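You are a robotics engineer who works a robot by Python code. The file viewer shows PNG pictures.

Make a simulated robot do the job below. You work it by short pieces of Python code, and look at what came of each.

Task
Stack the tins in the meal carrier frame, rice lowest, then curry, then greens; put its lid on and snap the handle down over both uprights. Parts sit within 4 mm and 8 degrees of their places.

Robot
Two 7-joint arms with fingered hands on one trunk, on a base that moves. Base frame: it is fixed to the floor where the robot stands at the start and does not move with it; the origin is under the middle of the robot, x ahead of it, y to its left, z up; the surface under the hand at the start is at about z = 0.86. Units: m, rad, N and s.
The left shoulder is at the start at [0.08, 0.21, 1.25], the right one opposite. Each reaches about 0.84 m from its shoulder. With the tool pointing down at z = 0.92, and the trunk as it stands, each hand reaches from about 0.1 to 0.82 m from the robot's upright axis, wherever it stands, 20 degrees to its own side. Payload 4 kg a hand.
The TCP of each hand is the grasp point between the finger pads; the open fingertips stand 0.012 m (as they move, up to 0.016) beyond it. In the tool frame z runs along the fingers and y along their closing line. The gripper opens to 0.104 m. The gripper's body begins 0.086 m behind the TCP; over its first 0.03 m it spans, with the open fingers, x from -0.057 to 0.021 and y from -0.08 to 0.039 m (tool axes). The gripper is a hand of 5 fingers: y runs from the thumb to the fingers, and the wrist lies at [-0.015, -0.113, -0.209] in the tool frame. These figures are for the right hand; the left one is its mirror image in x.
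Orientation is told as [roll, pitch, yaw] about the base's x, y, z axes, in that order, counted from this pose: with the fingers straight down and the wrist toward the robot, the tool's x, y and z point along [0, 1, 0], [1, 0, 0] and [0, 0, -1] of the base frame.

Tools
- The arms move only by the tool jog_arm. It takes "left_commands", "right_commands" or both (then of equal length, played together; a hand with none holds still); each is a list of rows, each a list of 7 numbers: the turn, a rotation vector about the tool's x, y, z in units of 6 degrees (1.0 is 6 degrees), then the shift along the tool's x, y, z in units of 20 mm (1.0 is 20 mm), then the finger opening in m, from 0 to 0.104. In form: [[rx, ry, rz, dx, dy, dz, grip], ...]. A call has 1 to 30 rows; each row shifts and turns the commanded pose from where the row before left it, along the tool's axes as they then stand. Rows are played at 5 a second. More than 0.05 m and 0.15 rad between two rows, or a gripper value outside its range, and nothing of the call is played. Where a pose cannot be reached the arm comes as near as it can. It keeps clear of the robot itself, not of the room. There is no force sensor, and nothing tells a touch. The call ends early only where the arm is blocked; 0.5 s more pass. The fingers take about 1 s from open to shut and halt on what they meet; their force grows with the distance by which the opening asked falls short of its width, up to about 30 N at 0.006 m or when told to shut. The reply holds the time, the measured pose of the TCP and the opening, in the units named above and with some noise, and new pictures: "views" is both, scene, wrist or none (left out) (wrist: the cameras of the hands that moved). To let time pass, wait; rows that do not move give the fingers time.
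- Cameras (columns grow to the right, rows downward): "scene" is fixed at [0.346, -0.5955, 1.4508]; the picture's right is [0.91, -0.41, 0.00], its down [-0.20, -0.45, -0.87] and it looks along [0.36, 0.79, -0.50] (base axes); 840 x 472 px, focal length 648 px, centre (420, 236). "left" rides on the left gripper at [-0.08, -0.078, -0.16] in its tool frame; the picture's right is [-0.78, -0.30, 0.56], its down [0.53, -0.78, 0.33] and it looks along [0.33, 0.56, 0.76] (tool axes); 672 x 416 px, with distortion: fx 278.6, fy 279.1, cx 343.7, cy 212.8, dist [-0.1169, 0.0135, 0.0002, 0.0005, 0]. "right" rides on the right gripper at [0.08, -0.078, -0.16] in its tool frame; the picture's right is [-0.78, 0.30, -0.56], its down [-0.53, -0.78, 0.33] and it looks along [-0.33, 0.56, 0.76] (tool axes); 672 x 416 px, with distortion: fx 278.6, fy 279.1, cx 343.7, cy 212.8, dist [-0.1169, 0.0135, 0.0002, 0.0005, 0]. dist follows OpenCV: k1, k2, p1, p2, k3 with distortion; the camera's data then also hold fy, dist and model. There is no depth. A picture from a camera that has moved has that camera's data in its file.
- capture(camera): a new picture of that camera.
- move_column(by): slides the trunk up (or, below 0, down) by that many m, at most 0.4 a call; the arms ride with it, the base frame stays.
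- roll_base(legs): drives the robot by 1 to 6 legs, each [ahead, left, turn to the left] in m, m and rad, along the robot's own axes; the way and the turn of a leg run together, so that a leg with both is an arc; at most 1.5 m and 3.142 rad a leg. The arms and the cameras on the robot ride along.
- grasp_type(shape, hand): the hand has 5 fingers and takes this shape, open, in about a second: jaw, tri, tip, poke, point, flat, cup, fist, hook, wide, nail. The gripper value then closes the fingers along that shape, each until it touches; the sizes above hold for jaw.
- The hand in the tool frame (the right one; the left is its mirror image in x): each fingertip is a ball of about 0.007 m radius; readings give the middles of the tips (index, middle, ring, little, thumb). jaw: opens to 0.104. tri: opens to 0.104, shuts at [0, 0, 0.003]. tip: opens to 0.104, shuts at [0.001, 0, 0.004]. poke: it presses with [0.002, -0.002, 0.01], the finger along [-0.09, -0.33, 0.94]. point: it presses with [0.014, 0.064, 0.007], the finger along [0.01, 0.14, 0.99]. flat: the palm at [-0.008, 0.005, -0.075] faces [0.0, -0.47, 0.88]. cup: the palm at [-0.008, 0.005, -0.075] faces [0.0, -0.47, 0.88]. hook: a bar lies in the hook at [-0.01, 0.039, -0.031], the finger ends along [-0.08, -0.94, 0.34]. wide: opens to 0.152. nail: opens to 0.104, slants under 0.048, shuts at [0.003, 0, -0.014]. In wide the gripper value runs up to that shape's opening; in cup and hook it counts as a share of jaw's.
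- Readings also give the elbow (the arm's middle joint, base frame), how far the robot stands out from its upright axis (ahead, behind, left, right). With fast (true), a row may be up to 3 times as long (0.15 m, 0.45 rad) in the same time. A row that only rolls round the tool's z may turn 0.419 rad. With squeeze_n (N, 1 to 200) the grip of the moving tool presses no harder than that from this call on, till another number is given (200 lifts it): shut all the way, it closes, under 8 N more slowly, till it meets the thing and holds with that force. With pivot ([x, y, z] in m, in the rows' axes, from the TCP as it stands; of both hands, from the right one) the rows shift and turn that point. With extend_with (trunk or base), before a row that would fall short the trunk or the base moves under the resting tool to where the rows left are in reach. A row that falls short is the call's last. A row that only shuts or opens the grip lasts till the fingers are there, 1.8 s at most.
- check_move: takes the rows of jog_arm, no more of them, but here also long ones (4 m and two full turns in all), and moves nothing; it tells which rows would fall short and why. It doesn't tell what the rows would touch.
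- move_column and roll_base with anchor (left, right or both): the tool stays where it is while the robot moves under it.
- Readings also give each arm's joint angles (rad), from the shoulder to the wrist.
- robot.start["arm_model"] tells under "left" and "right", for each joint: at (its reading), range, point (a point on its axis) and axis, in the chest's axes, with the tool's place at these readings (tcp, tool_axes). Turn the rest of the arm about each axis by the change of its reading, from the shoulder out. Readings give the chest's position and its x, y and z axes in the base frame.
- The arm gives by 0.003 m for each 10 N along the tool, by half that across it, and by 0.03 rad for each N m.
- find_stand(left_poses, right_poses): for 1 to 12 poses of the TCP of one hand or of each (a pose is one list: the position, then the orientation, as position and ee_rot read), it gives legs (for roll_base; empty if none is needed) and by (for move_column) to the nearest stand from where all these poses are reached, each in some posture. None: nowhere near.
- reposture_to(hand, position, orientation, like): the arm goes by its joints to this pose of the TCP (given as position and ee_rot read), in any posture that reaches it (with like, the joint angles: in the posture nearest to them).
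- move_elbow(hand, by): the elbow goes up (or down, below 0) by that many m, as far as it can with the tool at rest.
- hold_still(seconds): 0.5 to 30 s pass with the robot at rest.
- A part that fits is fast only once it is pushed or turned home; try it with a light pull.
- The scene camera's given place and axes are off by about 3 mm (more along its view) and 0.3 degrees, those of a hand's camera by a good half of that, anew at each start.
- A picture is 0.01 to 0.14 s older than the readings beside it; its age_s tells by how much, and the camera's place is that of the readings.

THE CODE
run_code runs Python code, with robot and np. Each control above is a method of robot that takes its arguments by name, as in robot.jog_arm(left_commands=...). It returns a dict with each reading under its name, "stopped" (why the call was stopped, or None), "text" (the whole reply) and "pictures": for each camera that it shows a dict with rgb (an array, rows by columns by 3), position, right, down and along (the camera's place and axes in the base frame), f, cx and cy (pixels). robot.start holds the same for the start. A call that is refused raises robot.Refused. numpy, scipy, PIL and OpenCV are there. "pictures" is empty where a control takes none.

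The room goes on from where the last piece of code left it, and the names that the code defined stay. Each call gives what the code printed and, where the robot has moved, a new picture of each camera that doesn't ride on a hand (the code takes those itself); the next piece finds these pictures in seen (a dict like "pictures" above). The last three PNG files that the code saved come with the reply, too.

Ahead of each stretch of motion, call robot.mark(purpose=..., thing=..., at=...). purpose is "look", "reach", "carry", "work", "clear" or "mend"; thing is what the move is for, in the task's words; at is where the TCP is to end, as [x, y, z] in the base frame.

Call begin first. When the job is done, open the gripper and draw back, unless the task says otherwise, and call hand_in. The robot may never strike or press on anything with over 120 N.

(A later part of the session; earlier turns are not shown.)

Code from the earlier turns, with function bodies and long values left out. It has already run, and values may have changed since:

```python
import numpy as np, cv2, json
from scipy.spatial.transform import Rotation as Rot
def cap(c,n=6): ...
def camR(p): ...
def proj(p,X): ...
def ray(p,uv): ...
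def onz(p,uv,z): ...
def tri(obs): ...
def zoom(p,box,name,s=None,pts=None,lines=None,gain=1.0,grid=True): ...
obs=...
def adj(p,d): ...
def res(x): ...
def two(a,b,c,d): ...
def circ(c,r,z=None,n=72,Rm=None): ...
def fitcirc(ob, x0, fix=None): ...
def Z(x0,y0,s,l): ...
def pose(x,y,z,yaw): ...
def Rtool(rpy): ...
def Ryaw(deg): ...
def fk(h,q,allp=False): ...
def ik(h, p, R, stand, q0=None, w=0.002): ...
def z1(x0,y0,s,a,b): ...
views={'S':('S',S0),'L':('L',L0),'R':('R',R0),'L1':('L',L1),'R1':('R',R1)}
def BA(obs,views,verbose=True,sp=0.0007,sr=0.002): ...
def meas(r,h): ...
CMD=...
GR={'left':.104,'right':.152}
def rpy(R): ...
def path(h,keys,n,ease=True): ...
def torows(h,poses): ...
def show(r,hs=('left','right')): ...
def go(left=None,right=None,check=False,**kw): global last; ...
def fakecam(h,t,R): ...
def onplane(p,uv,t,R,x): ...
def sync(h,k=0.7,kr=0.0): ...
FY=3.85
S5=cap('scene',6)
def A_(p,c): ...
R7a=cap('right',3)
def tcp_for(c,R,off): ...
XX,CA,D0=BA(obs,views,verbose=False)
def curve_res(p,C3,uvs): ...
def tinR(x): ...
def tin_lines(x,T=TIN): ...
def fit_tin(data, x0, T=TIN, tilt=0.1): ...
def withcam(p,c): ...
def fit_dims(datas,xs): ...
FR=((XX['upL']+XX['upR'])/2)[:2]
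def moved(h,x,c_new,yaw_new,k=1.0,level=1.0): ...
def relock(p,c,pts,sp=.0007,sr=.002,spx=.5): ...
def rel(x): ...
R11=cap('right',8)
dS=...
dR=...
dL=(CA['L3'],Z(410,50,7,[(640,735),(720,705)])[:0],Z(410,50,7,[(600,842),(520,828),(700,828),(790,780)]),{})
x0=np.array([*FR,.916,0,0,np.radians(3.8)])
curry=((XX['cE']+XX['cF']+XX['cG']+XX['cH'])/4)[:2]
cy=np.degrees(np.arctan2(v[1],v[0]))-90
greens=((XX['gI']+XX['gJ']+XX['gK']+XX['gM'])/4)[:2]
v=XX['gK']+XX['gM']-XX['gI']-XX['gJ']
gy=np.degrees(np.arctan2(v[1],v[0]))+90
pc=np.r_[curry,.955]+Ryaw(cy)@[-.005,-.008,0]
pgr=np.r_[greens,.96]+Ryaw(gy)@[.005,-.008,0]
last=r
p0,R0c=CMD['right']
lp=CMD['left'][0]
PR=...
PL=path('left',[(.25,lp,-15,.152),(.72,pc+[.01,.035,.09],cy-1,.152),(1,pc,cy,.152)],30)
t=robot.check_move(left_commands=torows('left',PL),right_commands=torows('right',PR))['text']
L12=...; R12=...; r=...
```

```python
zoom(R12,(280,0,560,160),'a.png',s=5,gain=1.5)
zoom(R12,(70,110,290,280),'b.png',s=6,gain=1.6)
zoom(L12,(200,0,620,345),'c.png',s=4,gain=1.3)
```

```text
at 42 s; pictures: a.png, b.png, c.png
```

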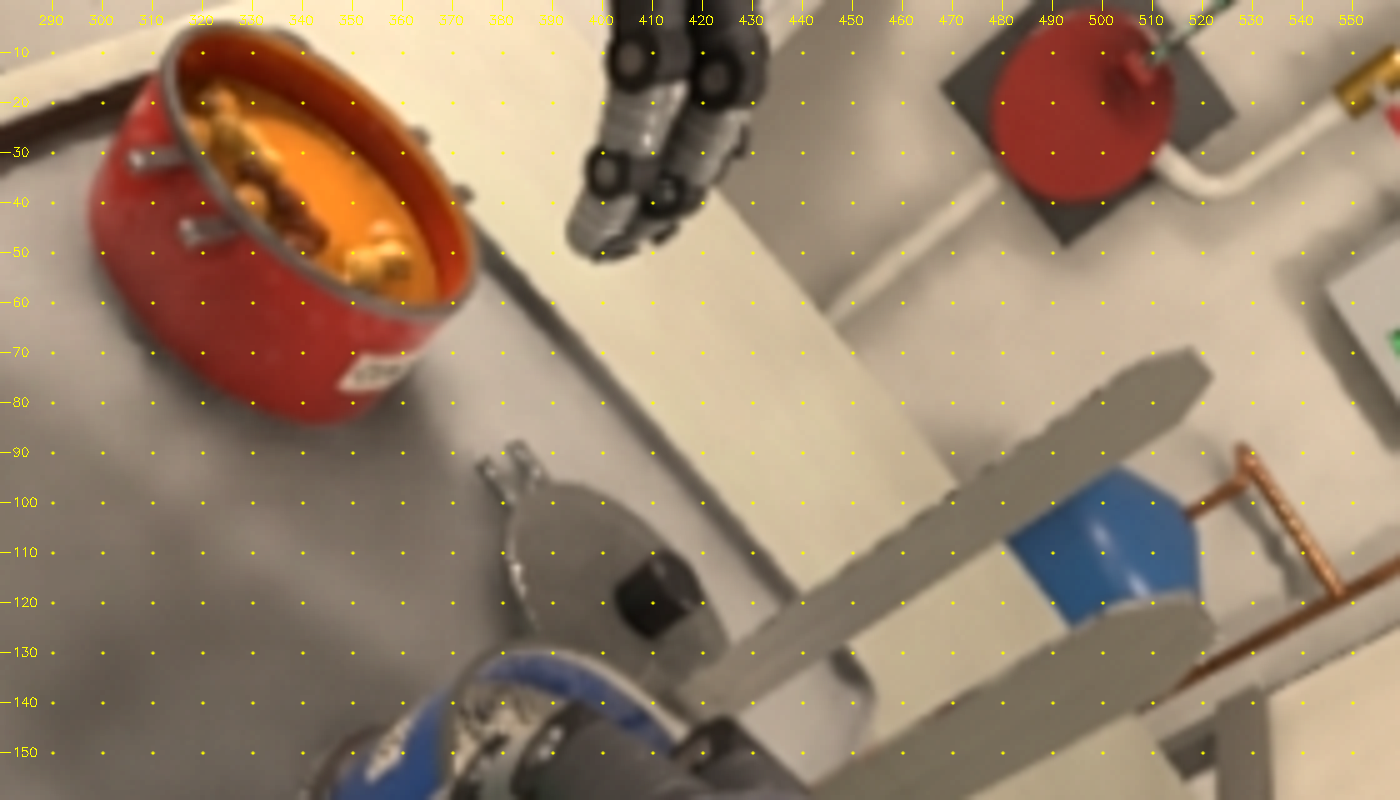

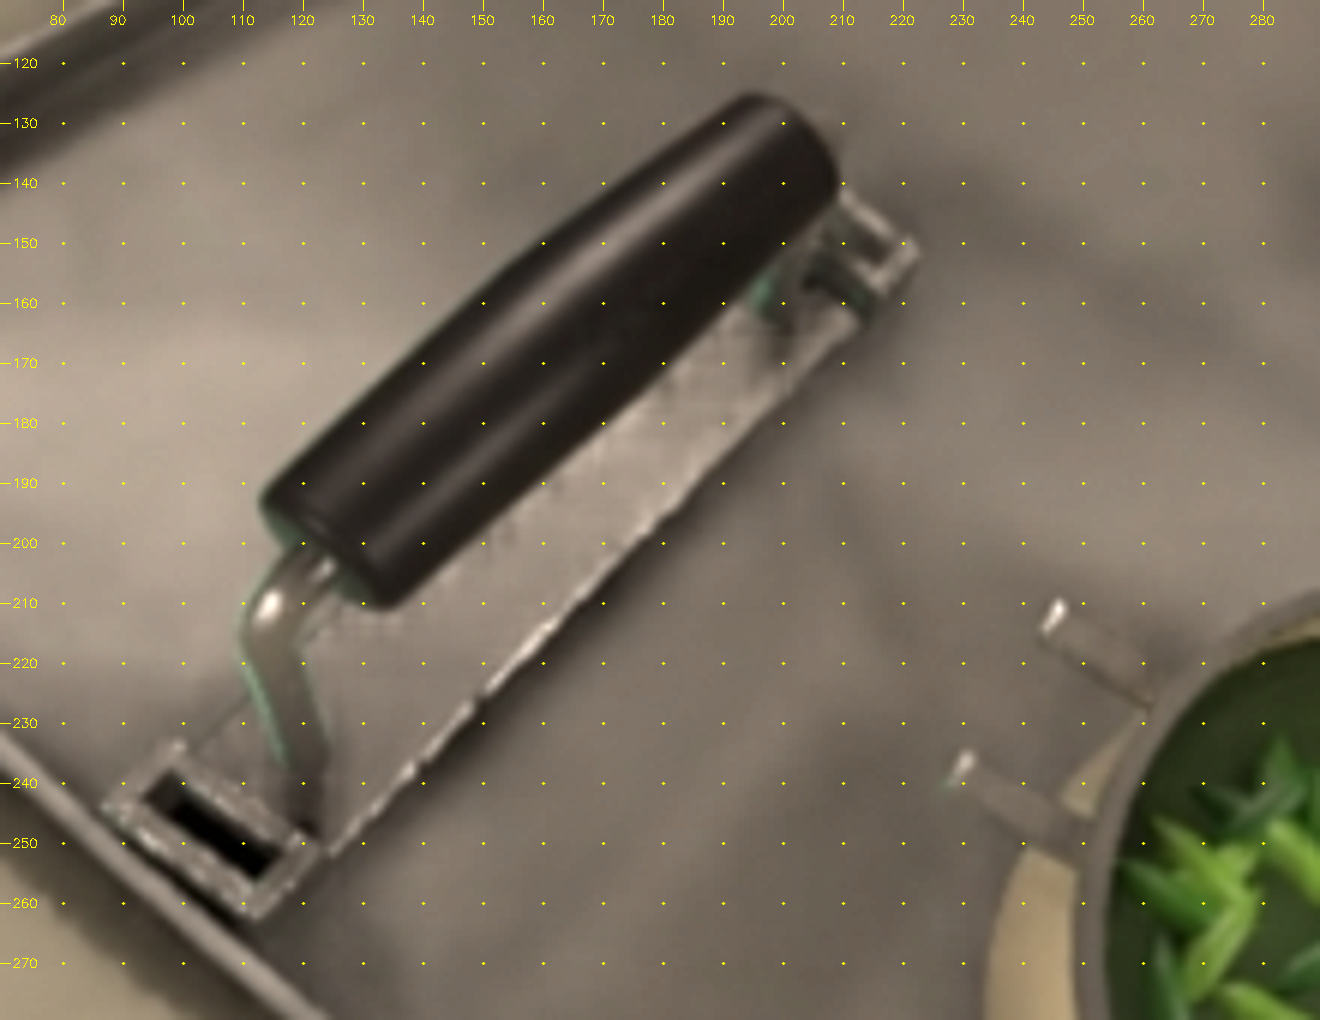

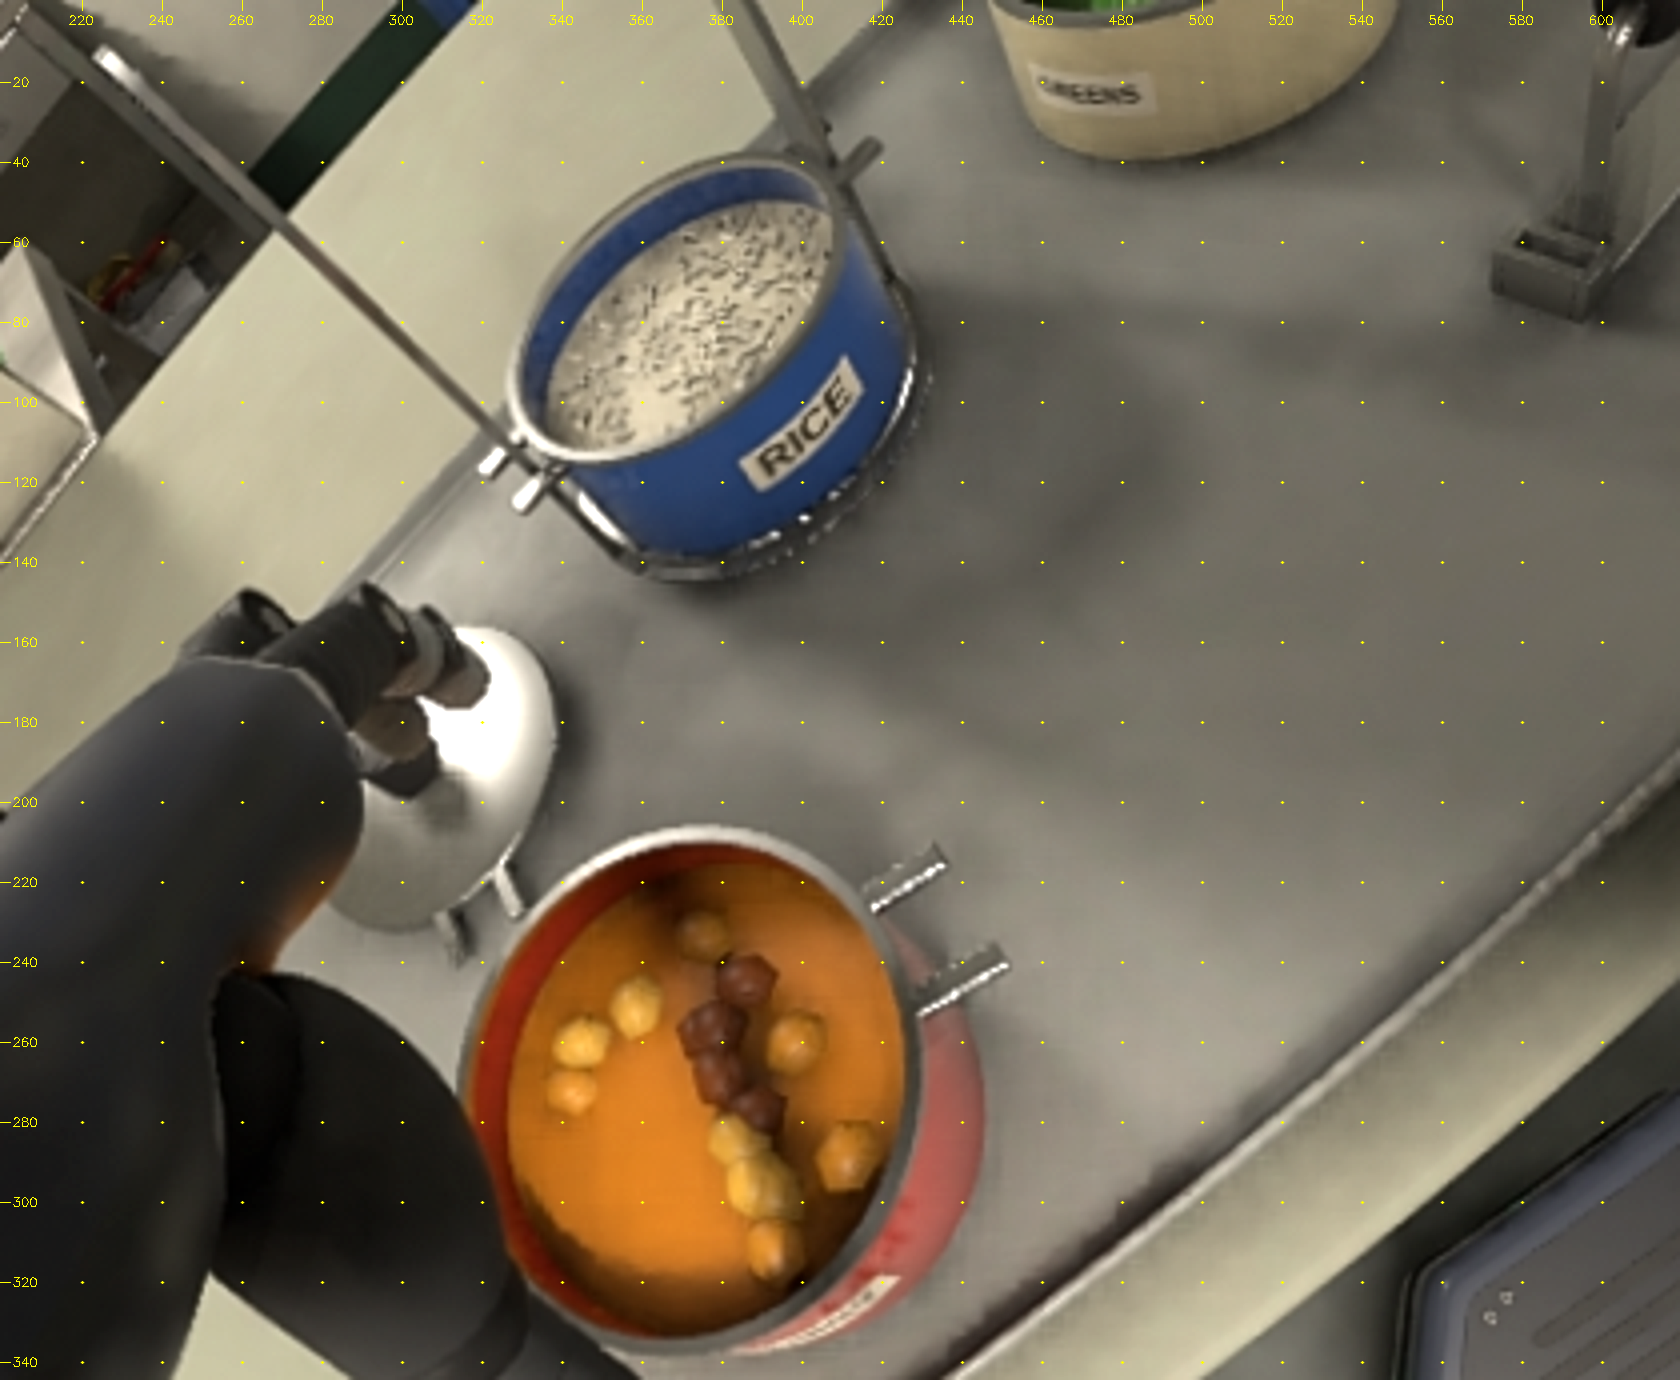

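```python
views['R12']=('R',R12); views['L12']=('L',L12)
add={'R12':{'upL':z1(280,0,5,1203,361),'upR':z1(280,0,5,1206,607),'cE':z1(280,0,5,135,160),'cF':z1(280,0,5,186,233),'lN':z1(280,0,5,516,445),'lO':z1(280,0,5,483,461),'knob':z1(280,0,5,682,578),
 'hR':z1(70,110,6,209,823),'gI':z1(70,110,6,1052,618),'gJ':z1(70,110,6,957,771)},
'L12':{'upL':z1(200,0,4,102,55),'hL':z1(200,0,4,1556,246),'cE':z1(200,0,4,1002,957),'cF':z1(200,0,4,940,858),'lN':z1(200,0,4,462,960),'lO':z1(200,0,4,519,913)}}
for c in add:
    for n,uv in add[c].items(): obs[n][c]=uv
XX,CA,D0=BA(obs,views)
two('cE','cF','cG','cH');two('gI','gJ','gK','gM');two('lN','lO','lP','lQ');two('upR','upR','upL','upL');two('hR','hR','hL','hL')
xc=fit_tin([(CA['L12'],Z(200,0,4,[(705,824),(560,880),(460,1075),(925,1060),(870,895),(880,1225),(690,1353),(560,1310)]),Z(200,0,4,[(986,1120),(965,1010),(950,1225),(870,1305)]),{(-1,-1):z1(200,0,4,1002,957),(1,-1):z1(200,0,4,940,858)})],np.array([*curry,.914,0,0,np.radians(cy)]),tilt=.005)
xri=fit_tin([(CA['L12'],Z(200,0,4,[(506,385),(560,260),(650,185),(750,152),(845,220),(800,345),(700,435),(600,465),(530,440)]),Z(200,0,4,[(690,556),(780,515),(860,440),(910,350)]),{(-1,1):z1(200,0,4,519,508),(1,1):z1(200,0,4,486,472),(-1,-1):z1(200,0,4,878,143)}),
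 (CA['S'],Z(380,170,7,[(520,615),(420,632),(640,630),(530,912),(400,893),(310,847),(620,905),(770,815)])[:0],[],{})],np.array([*FR,.919,0,0,np.radians(FY)]))
def longrows(h,poses):
    p,R=CMD[h]; out=[]
    for q,Q,g in poses:
        if np.isscalar(Q): Q=Ryaw(Q)
        q=np.array(q,float); out.append([*(Rot.from_matrix(R.T@Q).as_rotvec()/np.radians(6)).tolist(),*(R.T@(q-p)/.02).tolist(),g]); p,R=q,Q
    return out
print(robot.check_move(left_commands=longrows('left',[([.535,.234,.892],cy,.152),([.55,.225,.99],-6,0),([.61,.18,1.10],-1,0),([.722,.116,1.11],FY,0),([.722,.116,.94],FY,0)]))['text'])
```

```text
[[ 0.0021 -0.      0.0044  0.0024  0.0043 -0.0031]
 [ 0.001  -0.0021 -0.0012 -0.0012 -0.0005  0.0011]
 [ 0.0008  0.0012  0.0005 -0.0023  0.0011  0.0011]
 [-0.0001  0.0001 -0.0007 -0.0003  0.002  -0.0006]
 [ 0.0003  0.0007 -0.0002 -0.0007  0.     -0.    ]
 [ 0.0003  0.0001  0.0004 -0.0001  0.0002 -0.0006]
 [-0.0001 -0.      0.0001  0.0004  0.0027  0.0002]
 [ 0.0002 -0.0002  0.0006 -0.0001  0.0003  0.0002]
 [ 0.0001 -0.0001  0.0001 -0.0003 -0.0005  0.0018]
 [-0.0003 -0.0003 -0.0002 -0.0007 -0.0017 -0.0002]
 [-0.      0.0001 -0.0002  0.0003 -0.0006  0.0001]
 [-0.0001 -0.0005 -0.      0.0003 -0.0018 -0.0001]] 0.41140686768788287
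upR [0.7376 0.0612 1.0665] 
upL [0.7297 0.1821 1.066 ] 
knob [0.7088 0.2764 0.8943] 
rA [0.5107 0.0822 0.91  ] {'L': array([0.6, 1.7])}
rB [0.5154 0.0581 0.91  ] 
rC [0.6528 0.1097 0.909 ] 
rD [0.6573 0.0866 0.9091] 
cE [0.5243 0.169  0.909 ] 
cF [0.5482 0.1659 0.9089] 
cG [0.5447 0.3107 0.9112] 
cH [0.5686 0.3074 0.9102] 
gI [ 0.6499 -0.0656  0.9094] 
gJ [ 0.6564 -0.0894  0.9102] 
gK [ 0.7892 -0.0275  0.9096] 
gM [ 0.796  -0.0506  0.9092] 
lN [0.6384 0.2935 0.87  ] 
lO [0.637  0.269  0.8702] 
lP [0.7846 0.285  0.8661] 
lQ [0.7817 0.2595 0.8697] 
hL [ 0.5804 -0.0285  0.8774] {'S': array([ 1.3, -0.4])}
hR [ 0.5983 -0.1486  0.8779] {'L': array([-1.3, -0.9])}
centre [0.5464 0.2382 0.9098] len 0.1431149308158079 ang 81.81662277999094 gap 0.02405970920292921 0.024160768814249764
centre [ 0.7229 -0.0582  0.9096] len 0.14470844742639408 ang 15.39282317956777 gap 0.024669644199280267 0.02412963043416887
centre [0.7104 0.2767 0.869 ] len 0.14576448127881844 ang -3.5269291204323574 gap 0.02453780112674011 0.025911682386455442
centre [0.7336 0.1216 1.0662] len 0.12109781680417733 ang 93.74797516699593 gap 0.0 0.0
centre [ 0.5893 -0.0886  0.8776] len 0.12141835752860239 ang 98.50539901213789 gap 0.0 0.0
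centre [0.5476 0.2379 0.9129] tilt/yaw deg [ 0.12 -1.09 -9.29] rms 0.96 max 1.9
centre [0.7338 0.1213 0.917 ] tilt/yaw deg [-0.19 -1.47  2.8 ] rms 0.96 max 2.8
every row is in reach
left fingertips at the last pose, as now bent (base frame): [[0.804, 0.114, 0.954], [0.803, 0.131, 0.953], [0.802, 0.148, 0.957], [0.796, 0.166, 0.978], [0.637, 0.109, 0.956]]
at 42 s; pictures: scene
```

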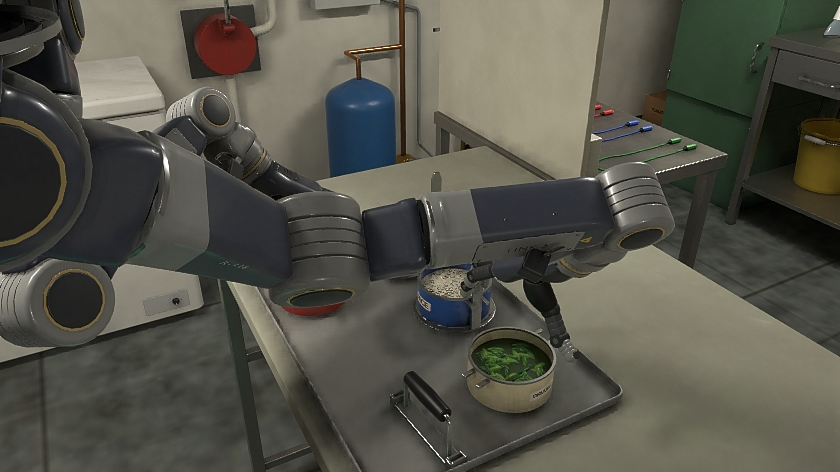

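```python
sync('left',.7); sync('right',.6)
FR=np.array([.7336,.1215]); FY=3.75
curry=np.array([.5468,.2380]); cy=-8.3; Rg=Ryaw(cy)
pg=np.r_[curry,0.892]+Rg@[-.005,-.0125,0]
pm=pg+Rg@[0,.005,0]
robot.mark(purpose='reach',thing='curry tin',at=pg.tolist())
PL=path('left',[(.3,pm+[0,0,.042],cy,.152),(.75,pm+[0,0,.008],cy,.152),(1,pg,cy,.152)],8)
r=go(left=PL+[(pg,Rg,.152)])
L13a=cap('left',3)
r=go(left=[(pg,Rg,0.0)],squeeze_n=200)
L13=cap('left',4); R13=cap('right',4)
zoom(A_(L13a,'L'),(200,100,480,416),'a.png',s=3,gain=1.4,lines=[circ([*curry,.9135],.0552)],grid=False)
zoom(A_(L13,'L'),(200,100,480,416),'b.png',s=3,gain=1.4,lines=[circ([*curry,.9135],.0552)],grid=False)
zoom(withcam(R13,CA['R12']),(270,0,450,110),'c.png',s=7,gain=1.5,lines=[circ([*curry,.9135],.0552)],grid=False)
```

```text
t 43.6 stopped None
left [0.5338 0.2353 0.8926] rpy [-0.23  0.11 -8.08] err mm [0.1 0.4 0.6] deg [-0.21  0.15  0.22] gap 0.1513 elbow [0.2267, 0.0414, 1.0698]
   q [1.443, -0.555, -0.7, 2.053, 0.206, -1.26, -1.051] tips [[-0.0059, 0.0835, -0.0136], [0.0112, 0.0833, -0.0128], [0.0278, 0.083, -0.0167], [0.0465, 0.0785, -0.0386], [0.0001, -0.0844, -0.015]]
t 46.6 stopped None
left [0.5345 0.2351 0.8933] rpy [-0.23  0.   -8.14] err mm [0.8 0.2 1.3] deg [-0.23  0.03  0.16] gap 0.1267 elbow [0.2267, 0.0414, 1.0698]
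   q [1.445, -0.553, -0.703, 2.054, 0.208, -1.262, -1.047] tips [[-0.0064, 0.0686, -0.0061], [0.011, 0.068, -0.0027], [0.028, 0.065, -0.0033], [0.0414, 0.0613, -0.022], [-0.0011, -0.05, 0.0021]]
at 47 s; pictures: scene, a.png, b.png, c.png
```

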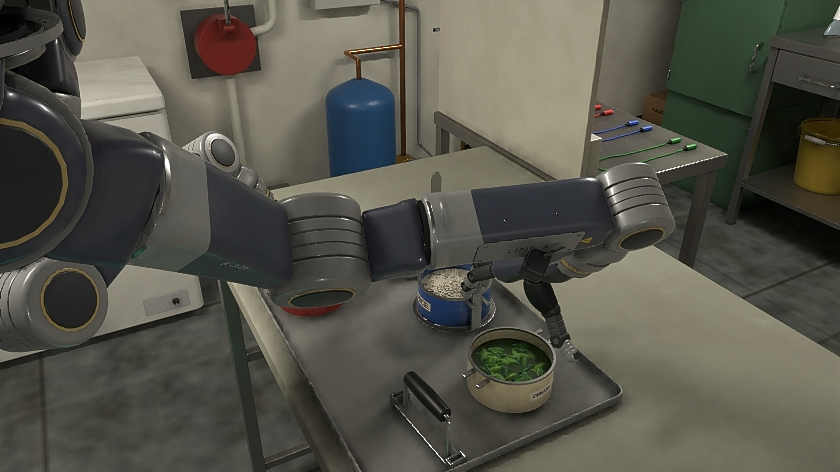

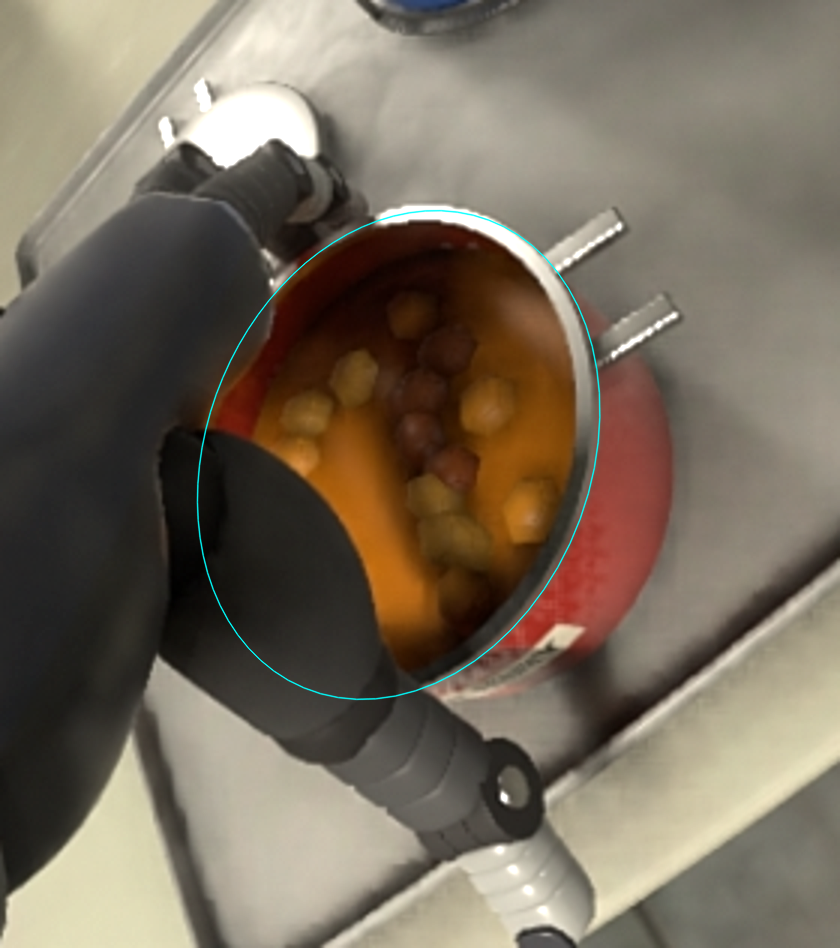

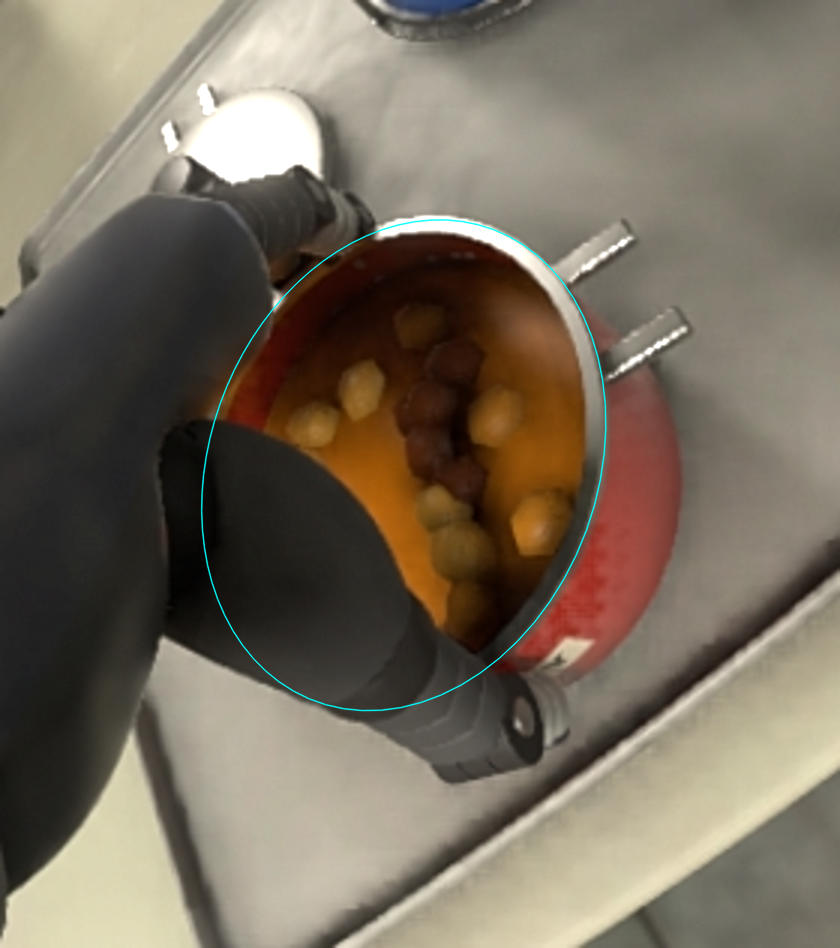

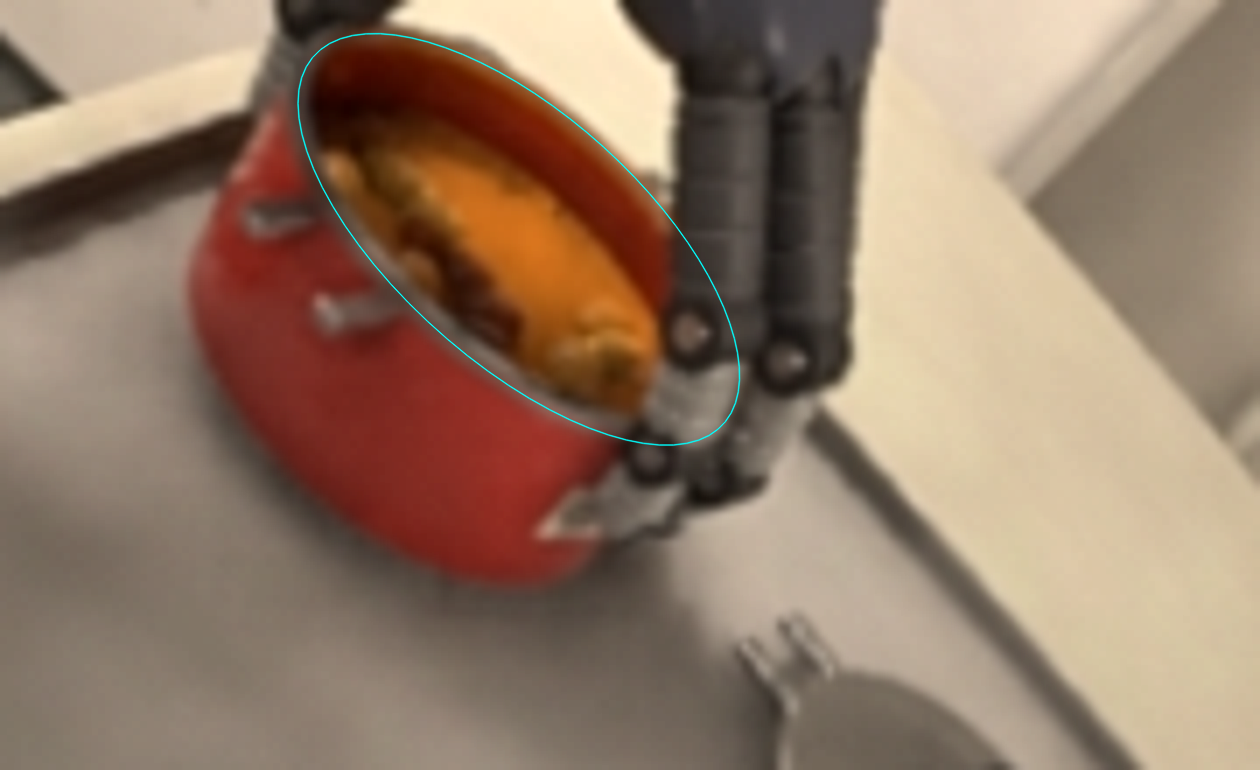

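```python
offL=np.array([.005,.0095,-.0205])
hov=tcp_for([*FR,1.127],Ryaw(FY),offL); print(hov)
tips0=np.array(last['left_fingertips'])
robot.mark(purpose='carry',thing='curry tin',at=hov.tolist())
r=go(left=path('left',[(1,pg+[0,0,.03],cy,0)],5))
dt=np.abs(np.array(r['left_fingertips'])-tips0)[[0,1,2,4]].max(); print('tips moved',dt)
L14=cap('left',2)
dimg=np.abs(L14['rgb'][215:290,400:420].astype(float)-L13['rgb'][215:290,400:420]).mean(); print('image change',dimg)
zoom(L14,(200,100,480,416),'a.png',s=3,gain=1.4,grid=False)
if dt<.003:
    PL=path('left',[(.3,[.555,.222,1.015],-6,0),(.58,[.608,.185,1.102],-2,0),(.8,[.68,.135,1.114],2,0),(1,hov,FY+.3,0)],22)
    t=robot.check_move(left_commands=torows('left',PL))['text']; print(t)
    if t.startswith('every row'):
        r=go(left=PL)
        S15=cap('scene',8); R15=cap('right',8); L15=cap('left',8)
        zoom(L15,(200,110,530,416),'a.png',s=4,gain=1.4)
        zoom(R15,(440,0,672,190),'b.png',s=6,gain=1.5)
        zoom(S15,(380,90,550,230),'c.png',s=7,gain=1.4)
```

```text
[0.7244 0.1159 1.1065]
t 48.0 stopped None
left [0.5343 0.2354 0.9219] rpy [-0.11  0.17 -8.08] err mm [ 0.6  0.5 -0.1] deg [-0.09  0.19  0.22] gap 0.1048 elbow [0.2275, 0.0451, 1.069]
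   q [1.459, -0.538, -0.764, 2.14, 0.166, -1.354, -0.983] tips [[-0.0066, 0.0676, -0.0045], [0.011, 0.0667, -0.0019], [0.0285, 0.0639, -0.0031], [0.042, 0.0593, -0.0209], [0.0001, -0.0511, 0.0027]]
tips moved 0.0016000000000000007
image change 12.671111111111111
every row is in reach
left fingertips at the last pose, as now bent (base frame): [[0.793, 0.115, 1.11], [0.79, 0.132, 1.108], [0.786, 0.149, 1.109], [0.781, 0.162, 1.127], [0.673, 0.113, 1.103]]
t 53.5 stopped None
left [0.7229 0.1154 1.1072] rpy [-0.11  0.17  3.95] err mm [-1.5 -0.5  0.7] deg [-0.13  0.16 -0.1 ] gap 0.1043 elbow [0.4727, 0.3201, 1.1341]
   q [0.419, 0.944, -0.929, 1.742, 0.389, -1.752, 0.754] tips [[-0.0063, 0.0689, -0.0037], [0.011, 0.0667, -0.0019], [0.0262, 0.0642, -0.0034], [0.0428, 0.0622, -0.0212], [0.0001, -0.0511, 0.0027]]
at 53 s; pictures: scene, a.png, b.png, c.png
```

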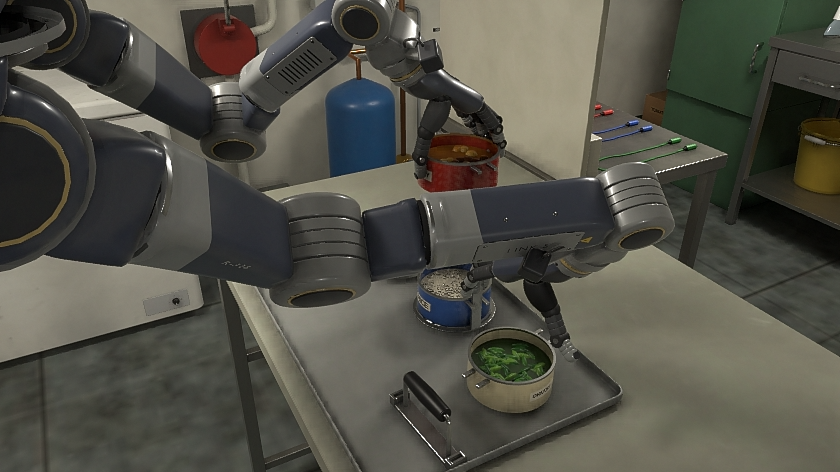

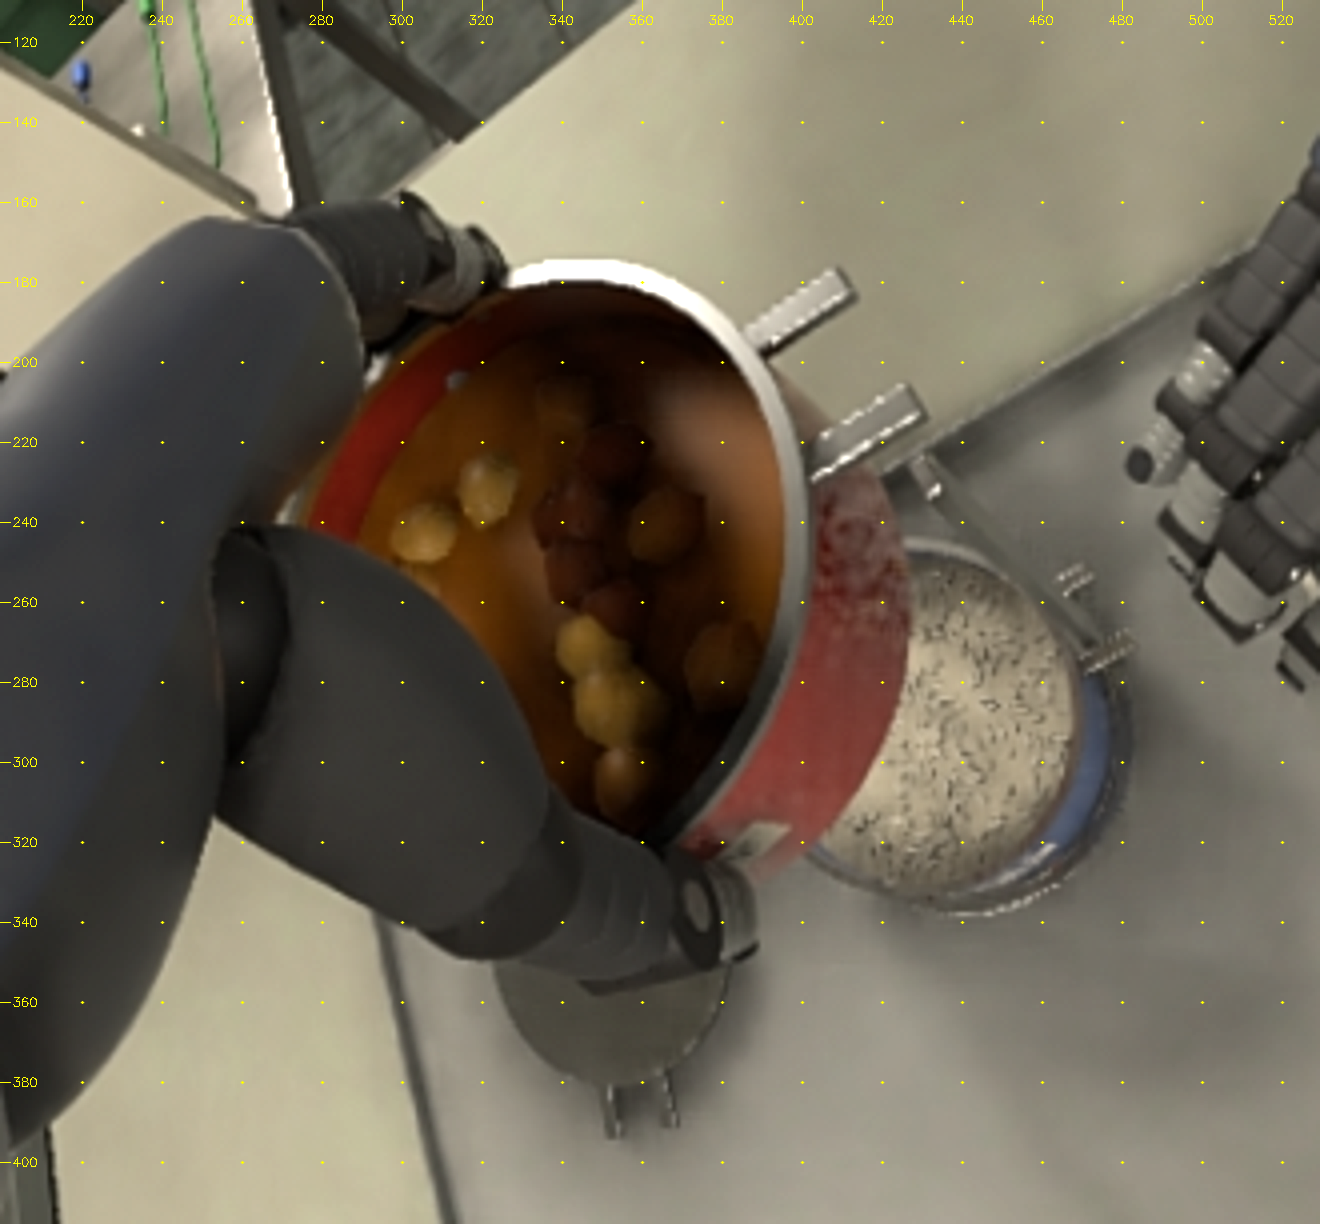

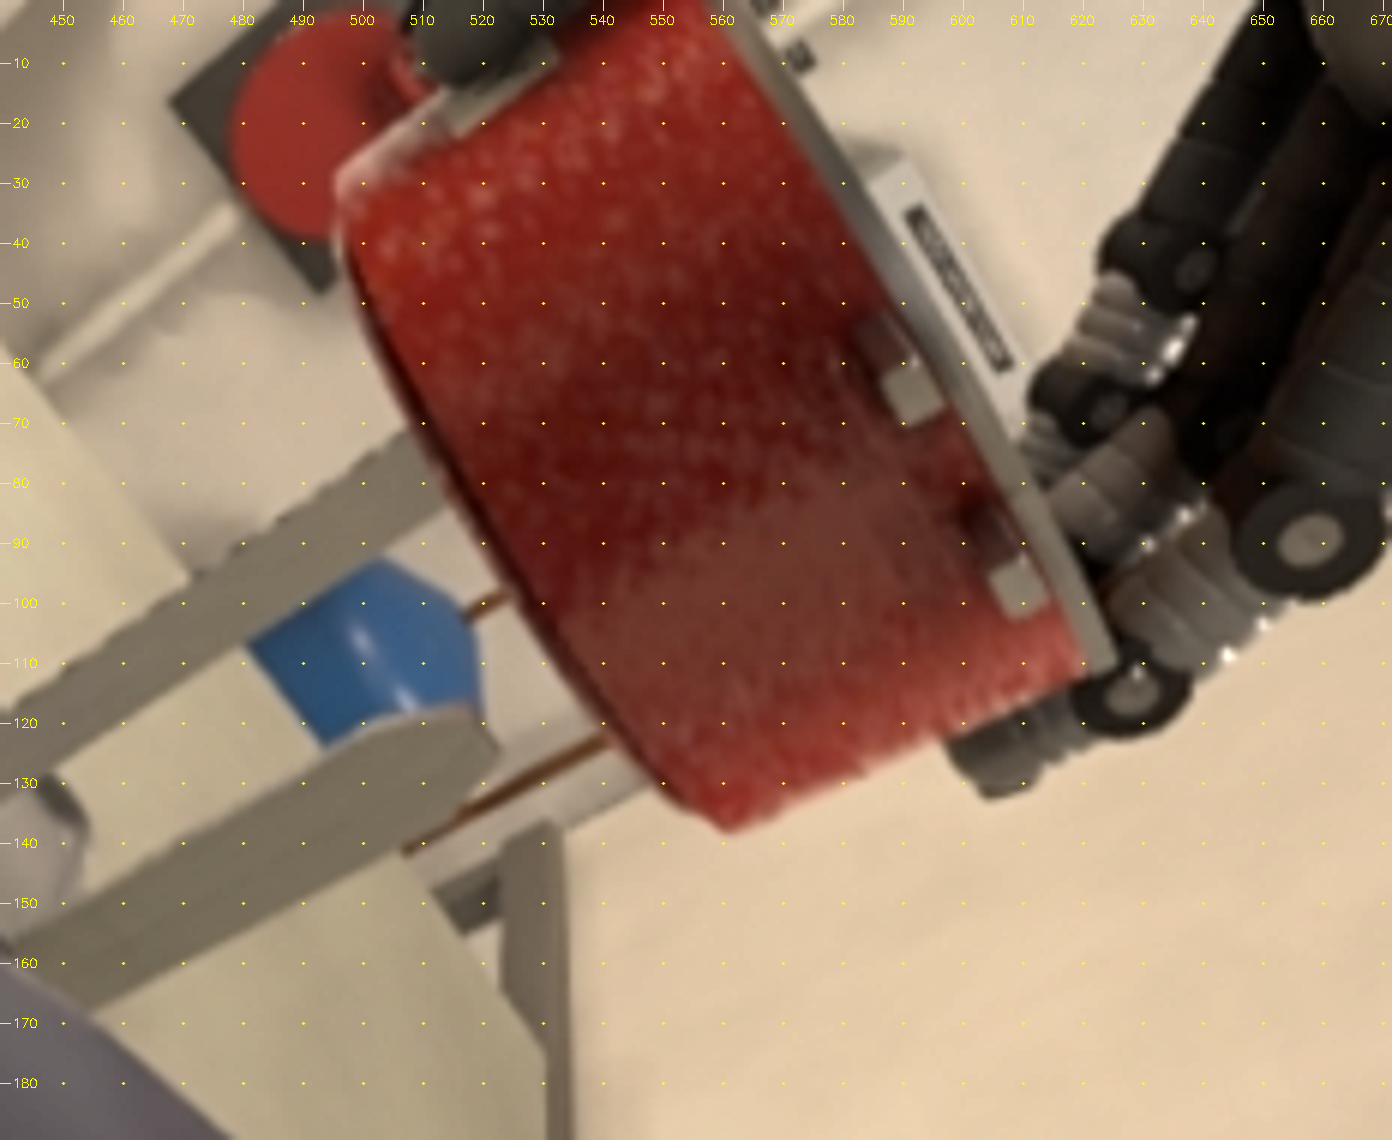

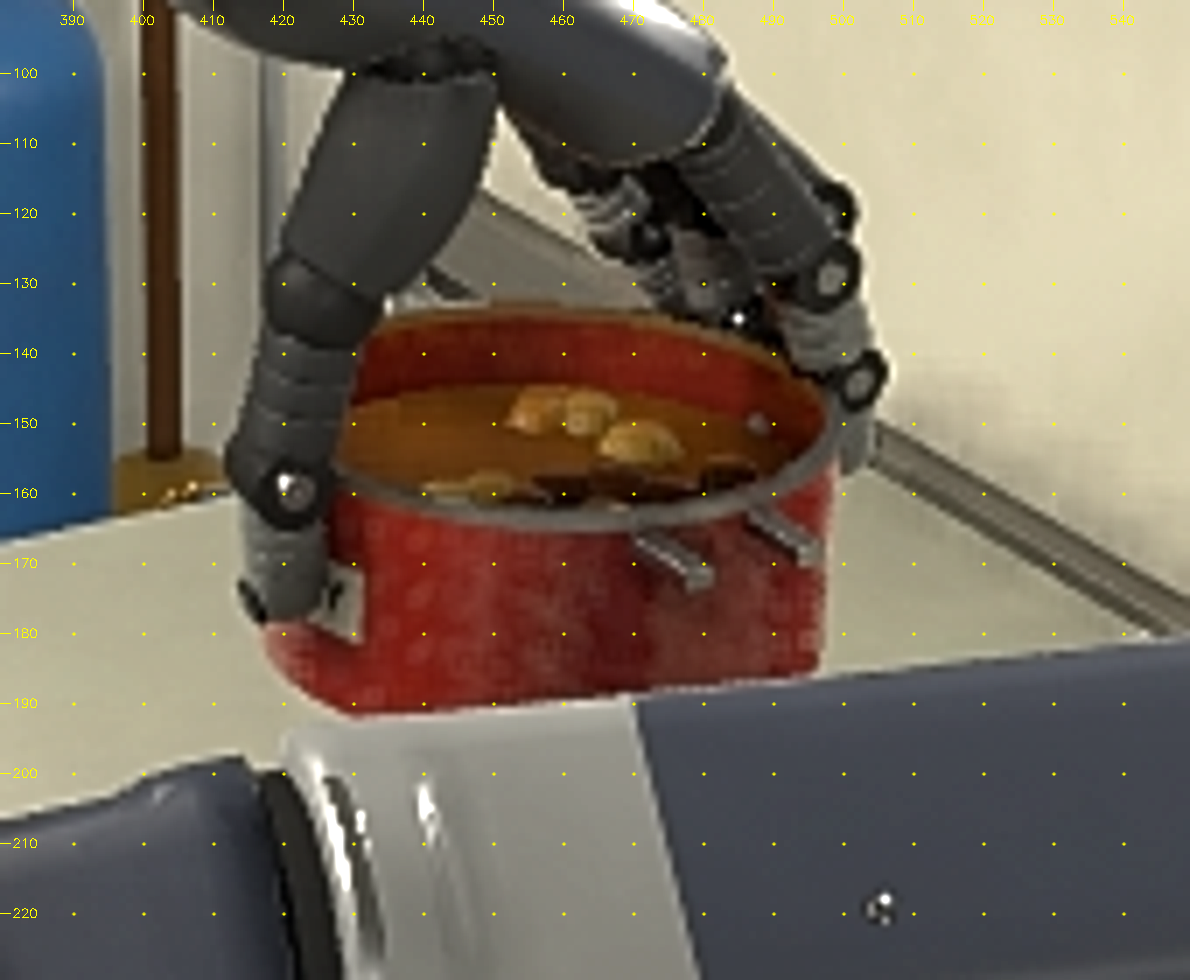

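```python
cL=relock(L15,'L',{'upR':z1(200,110,4,926,474),'lN':z1(200,110,4,614,1137),'lO':z1(200,110,4,672,1126)})
cR=CA['R12']; print('R check',proj(cR,XX['upR']),z1(440,0,6,484,727))
dL=(cL,Z(200,110,4,[(585,258),(680,287),(770,380),(809,530),(795,660),(740,780),(680,842)]),Z(200,110,4,[(910,600),(895,510),(895,720),(850,800),(790,862)]),{(1,-1):z1(200,110,4,847,282),(-1,-1):z1(200,110,4,917,400)})
dR=(cR,Z(440,0,6,[(745,20),(870,225),(1000,445),(1108,645)]),Z(440,0,6,[(350,280),(430,450),(540,630),(640,765)]),{(-1,-1):z1(440,0,6,911,396),(1,-1):z1(440,0,6,1015,588)})
dS=(CA['S'],Z(380,90,7,[(530,299),(680,318),(400,310),(570,531),(420,515),(720,513),(800,475)]),Z(380,90,7,[(300,685),(345,710)]),{(-1,-1):z1(380,90,7,700,577),(1,-1):z1(380,90,7,812,552)})
x0=np.array([*FR,1.127,0,0,np.radians(3.8)])
x=fit_tin([dR,dL,dS],x0); xl=fit_tin([dL],x0); xs=fit_tin([dS,dR],x0); rel(x)
zoom(withcam(L15,cL),(260,150,460,350),'a.png',s=5,gain=1.4,lines=tin_lines(x),grid=False)
zoom(withcam(R15,cR),(440,0,672,190),'b.png',s=5,gain=1.4,lines=tin_lines(x)+[np.array([XX[n],XX[n]+[0,0,.07]]) for n in ('upL','upR')],grid=False)
```

```text
relock [-0.0007  0.001   0.0001 -0.0019 -0.0011  0.0004] [-0.3  0.3  0.4 -0.1 -0.3  0.2]
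R check [[521.0031 121.1136]] (520.1666666666666, 120.66666666666667)
centre [0.7324 0.1216 1.126 ] tilt/yaw deg [ 1.94 -0.52  3.82] rms 1.02 max 2.6
centre [0.7328 0.1218 1.1248] tilt/yaw deg [ 0.65 -0.96  3.47] rms 0.47 max 0.8
centre [0.731  0.1211 1.1263] tilt/yaw deg [ 2.28 -0.21  4.7 ] rms 1.09 max 2.5
upL in part frame, mm [  0.6  58.5 -62. ]   upR in part frame, mm [  0.5 -62.5 -57.5]
at 53 s; pictures: a.png, b.png
```

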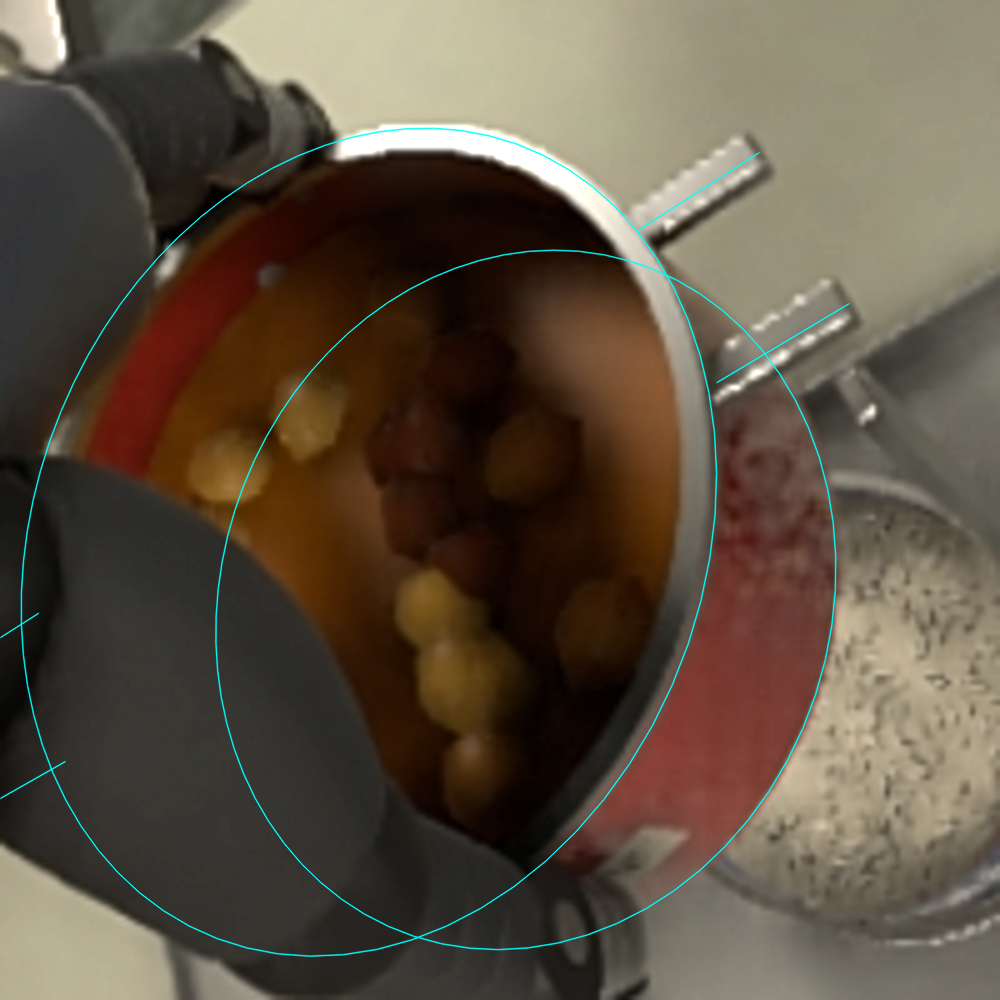

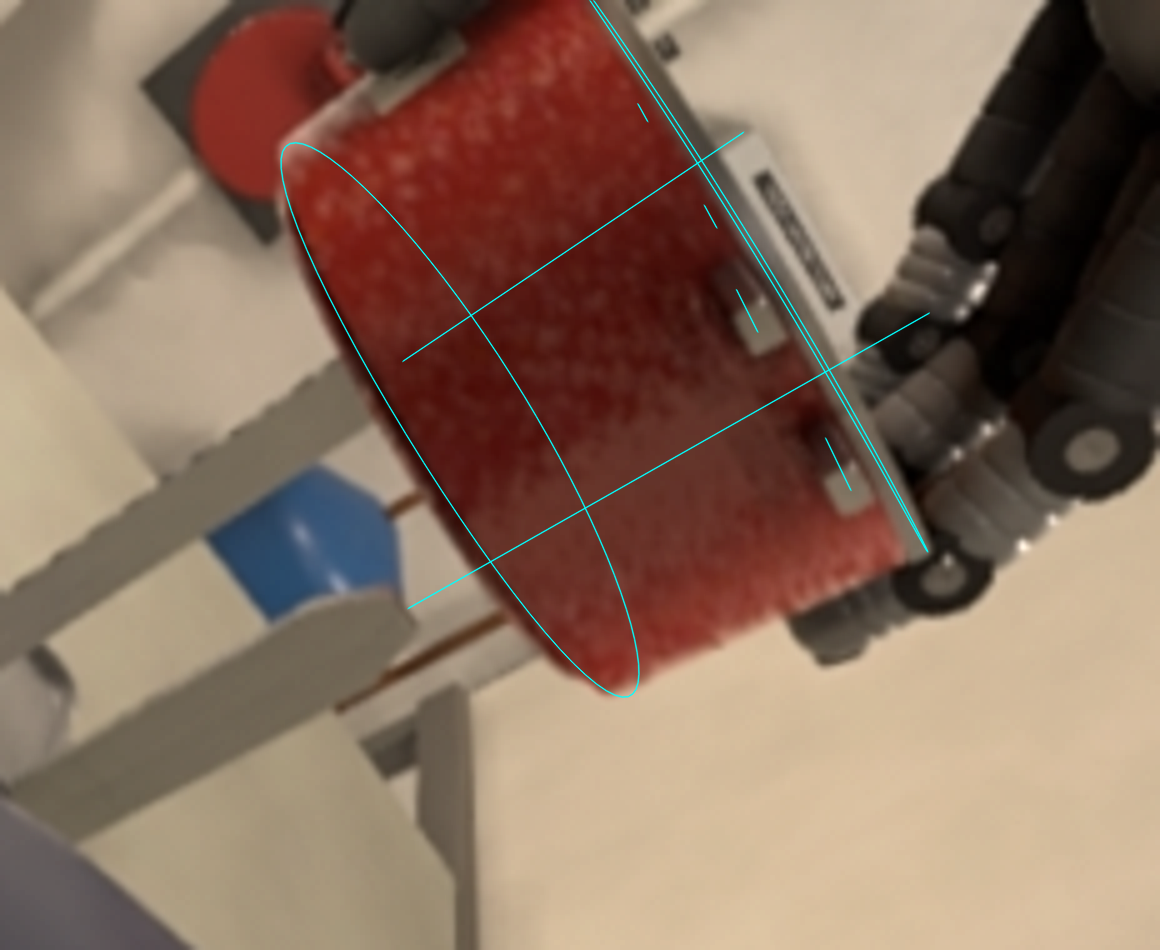

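```python
p1,R1_=moved('left',x,[*FR,1.075],FY,level=.6); print(p1,np.degrees(rpy(R1_)),CMD['left'][0])
p0=CMD['left'][0]
PL=path('left',[(.35,[p1[0],p1[1],p0[2]-.007],R1_,0),(1,p1,R1_,0)],8)
robot.mark(purpose='carry',thing='curry tin',at=[p1[0],p1[1],0.944])
r=go(left=PL)
S16=cap('scene',6); R16=cap('right',6); L16=cap('left',6)
zoom(L16,(290,150,460,300),'a.png',s=7,gain=1.4)
zoom(R16,(430,0,610,180),'b.png',s=6,gain=1.5)
zoom(S16,(400,130,520,210),'c.png',s=9,gain=1.4)
```

```text
[0.7255 0.1154 1.0556] [-1.1369  0.3914  3.9805] [0.7244 0.1159 1.1065]
t 55.4 stopped None
left [0.7257 0.1145 1.055 ] rpy [-0.92  0.74  3.95] err mm [ 0.2 -0.9 -0.6] deg [ 0.2   0.37 -0.03] gap 0.1046 elbow [0.4438, 0.3218, 1.1084]
   q [0.468, 0.826, -1.002, 1.716, 0.323, -1.623, 0.749] tips [[-0.0068, 0.0682, -0.0041], [0.0109, 0.068, -0.0024], [0.0262, 0.0642, -0.0034], [0.0428, 0.0622, -0.0212], [0.0001, -0.0511, 0.0027]]
at 55 s; pictures: scene, a.png, b.png, c.png
```

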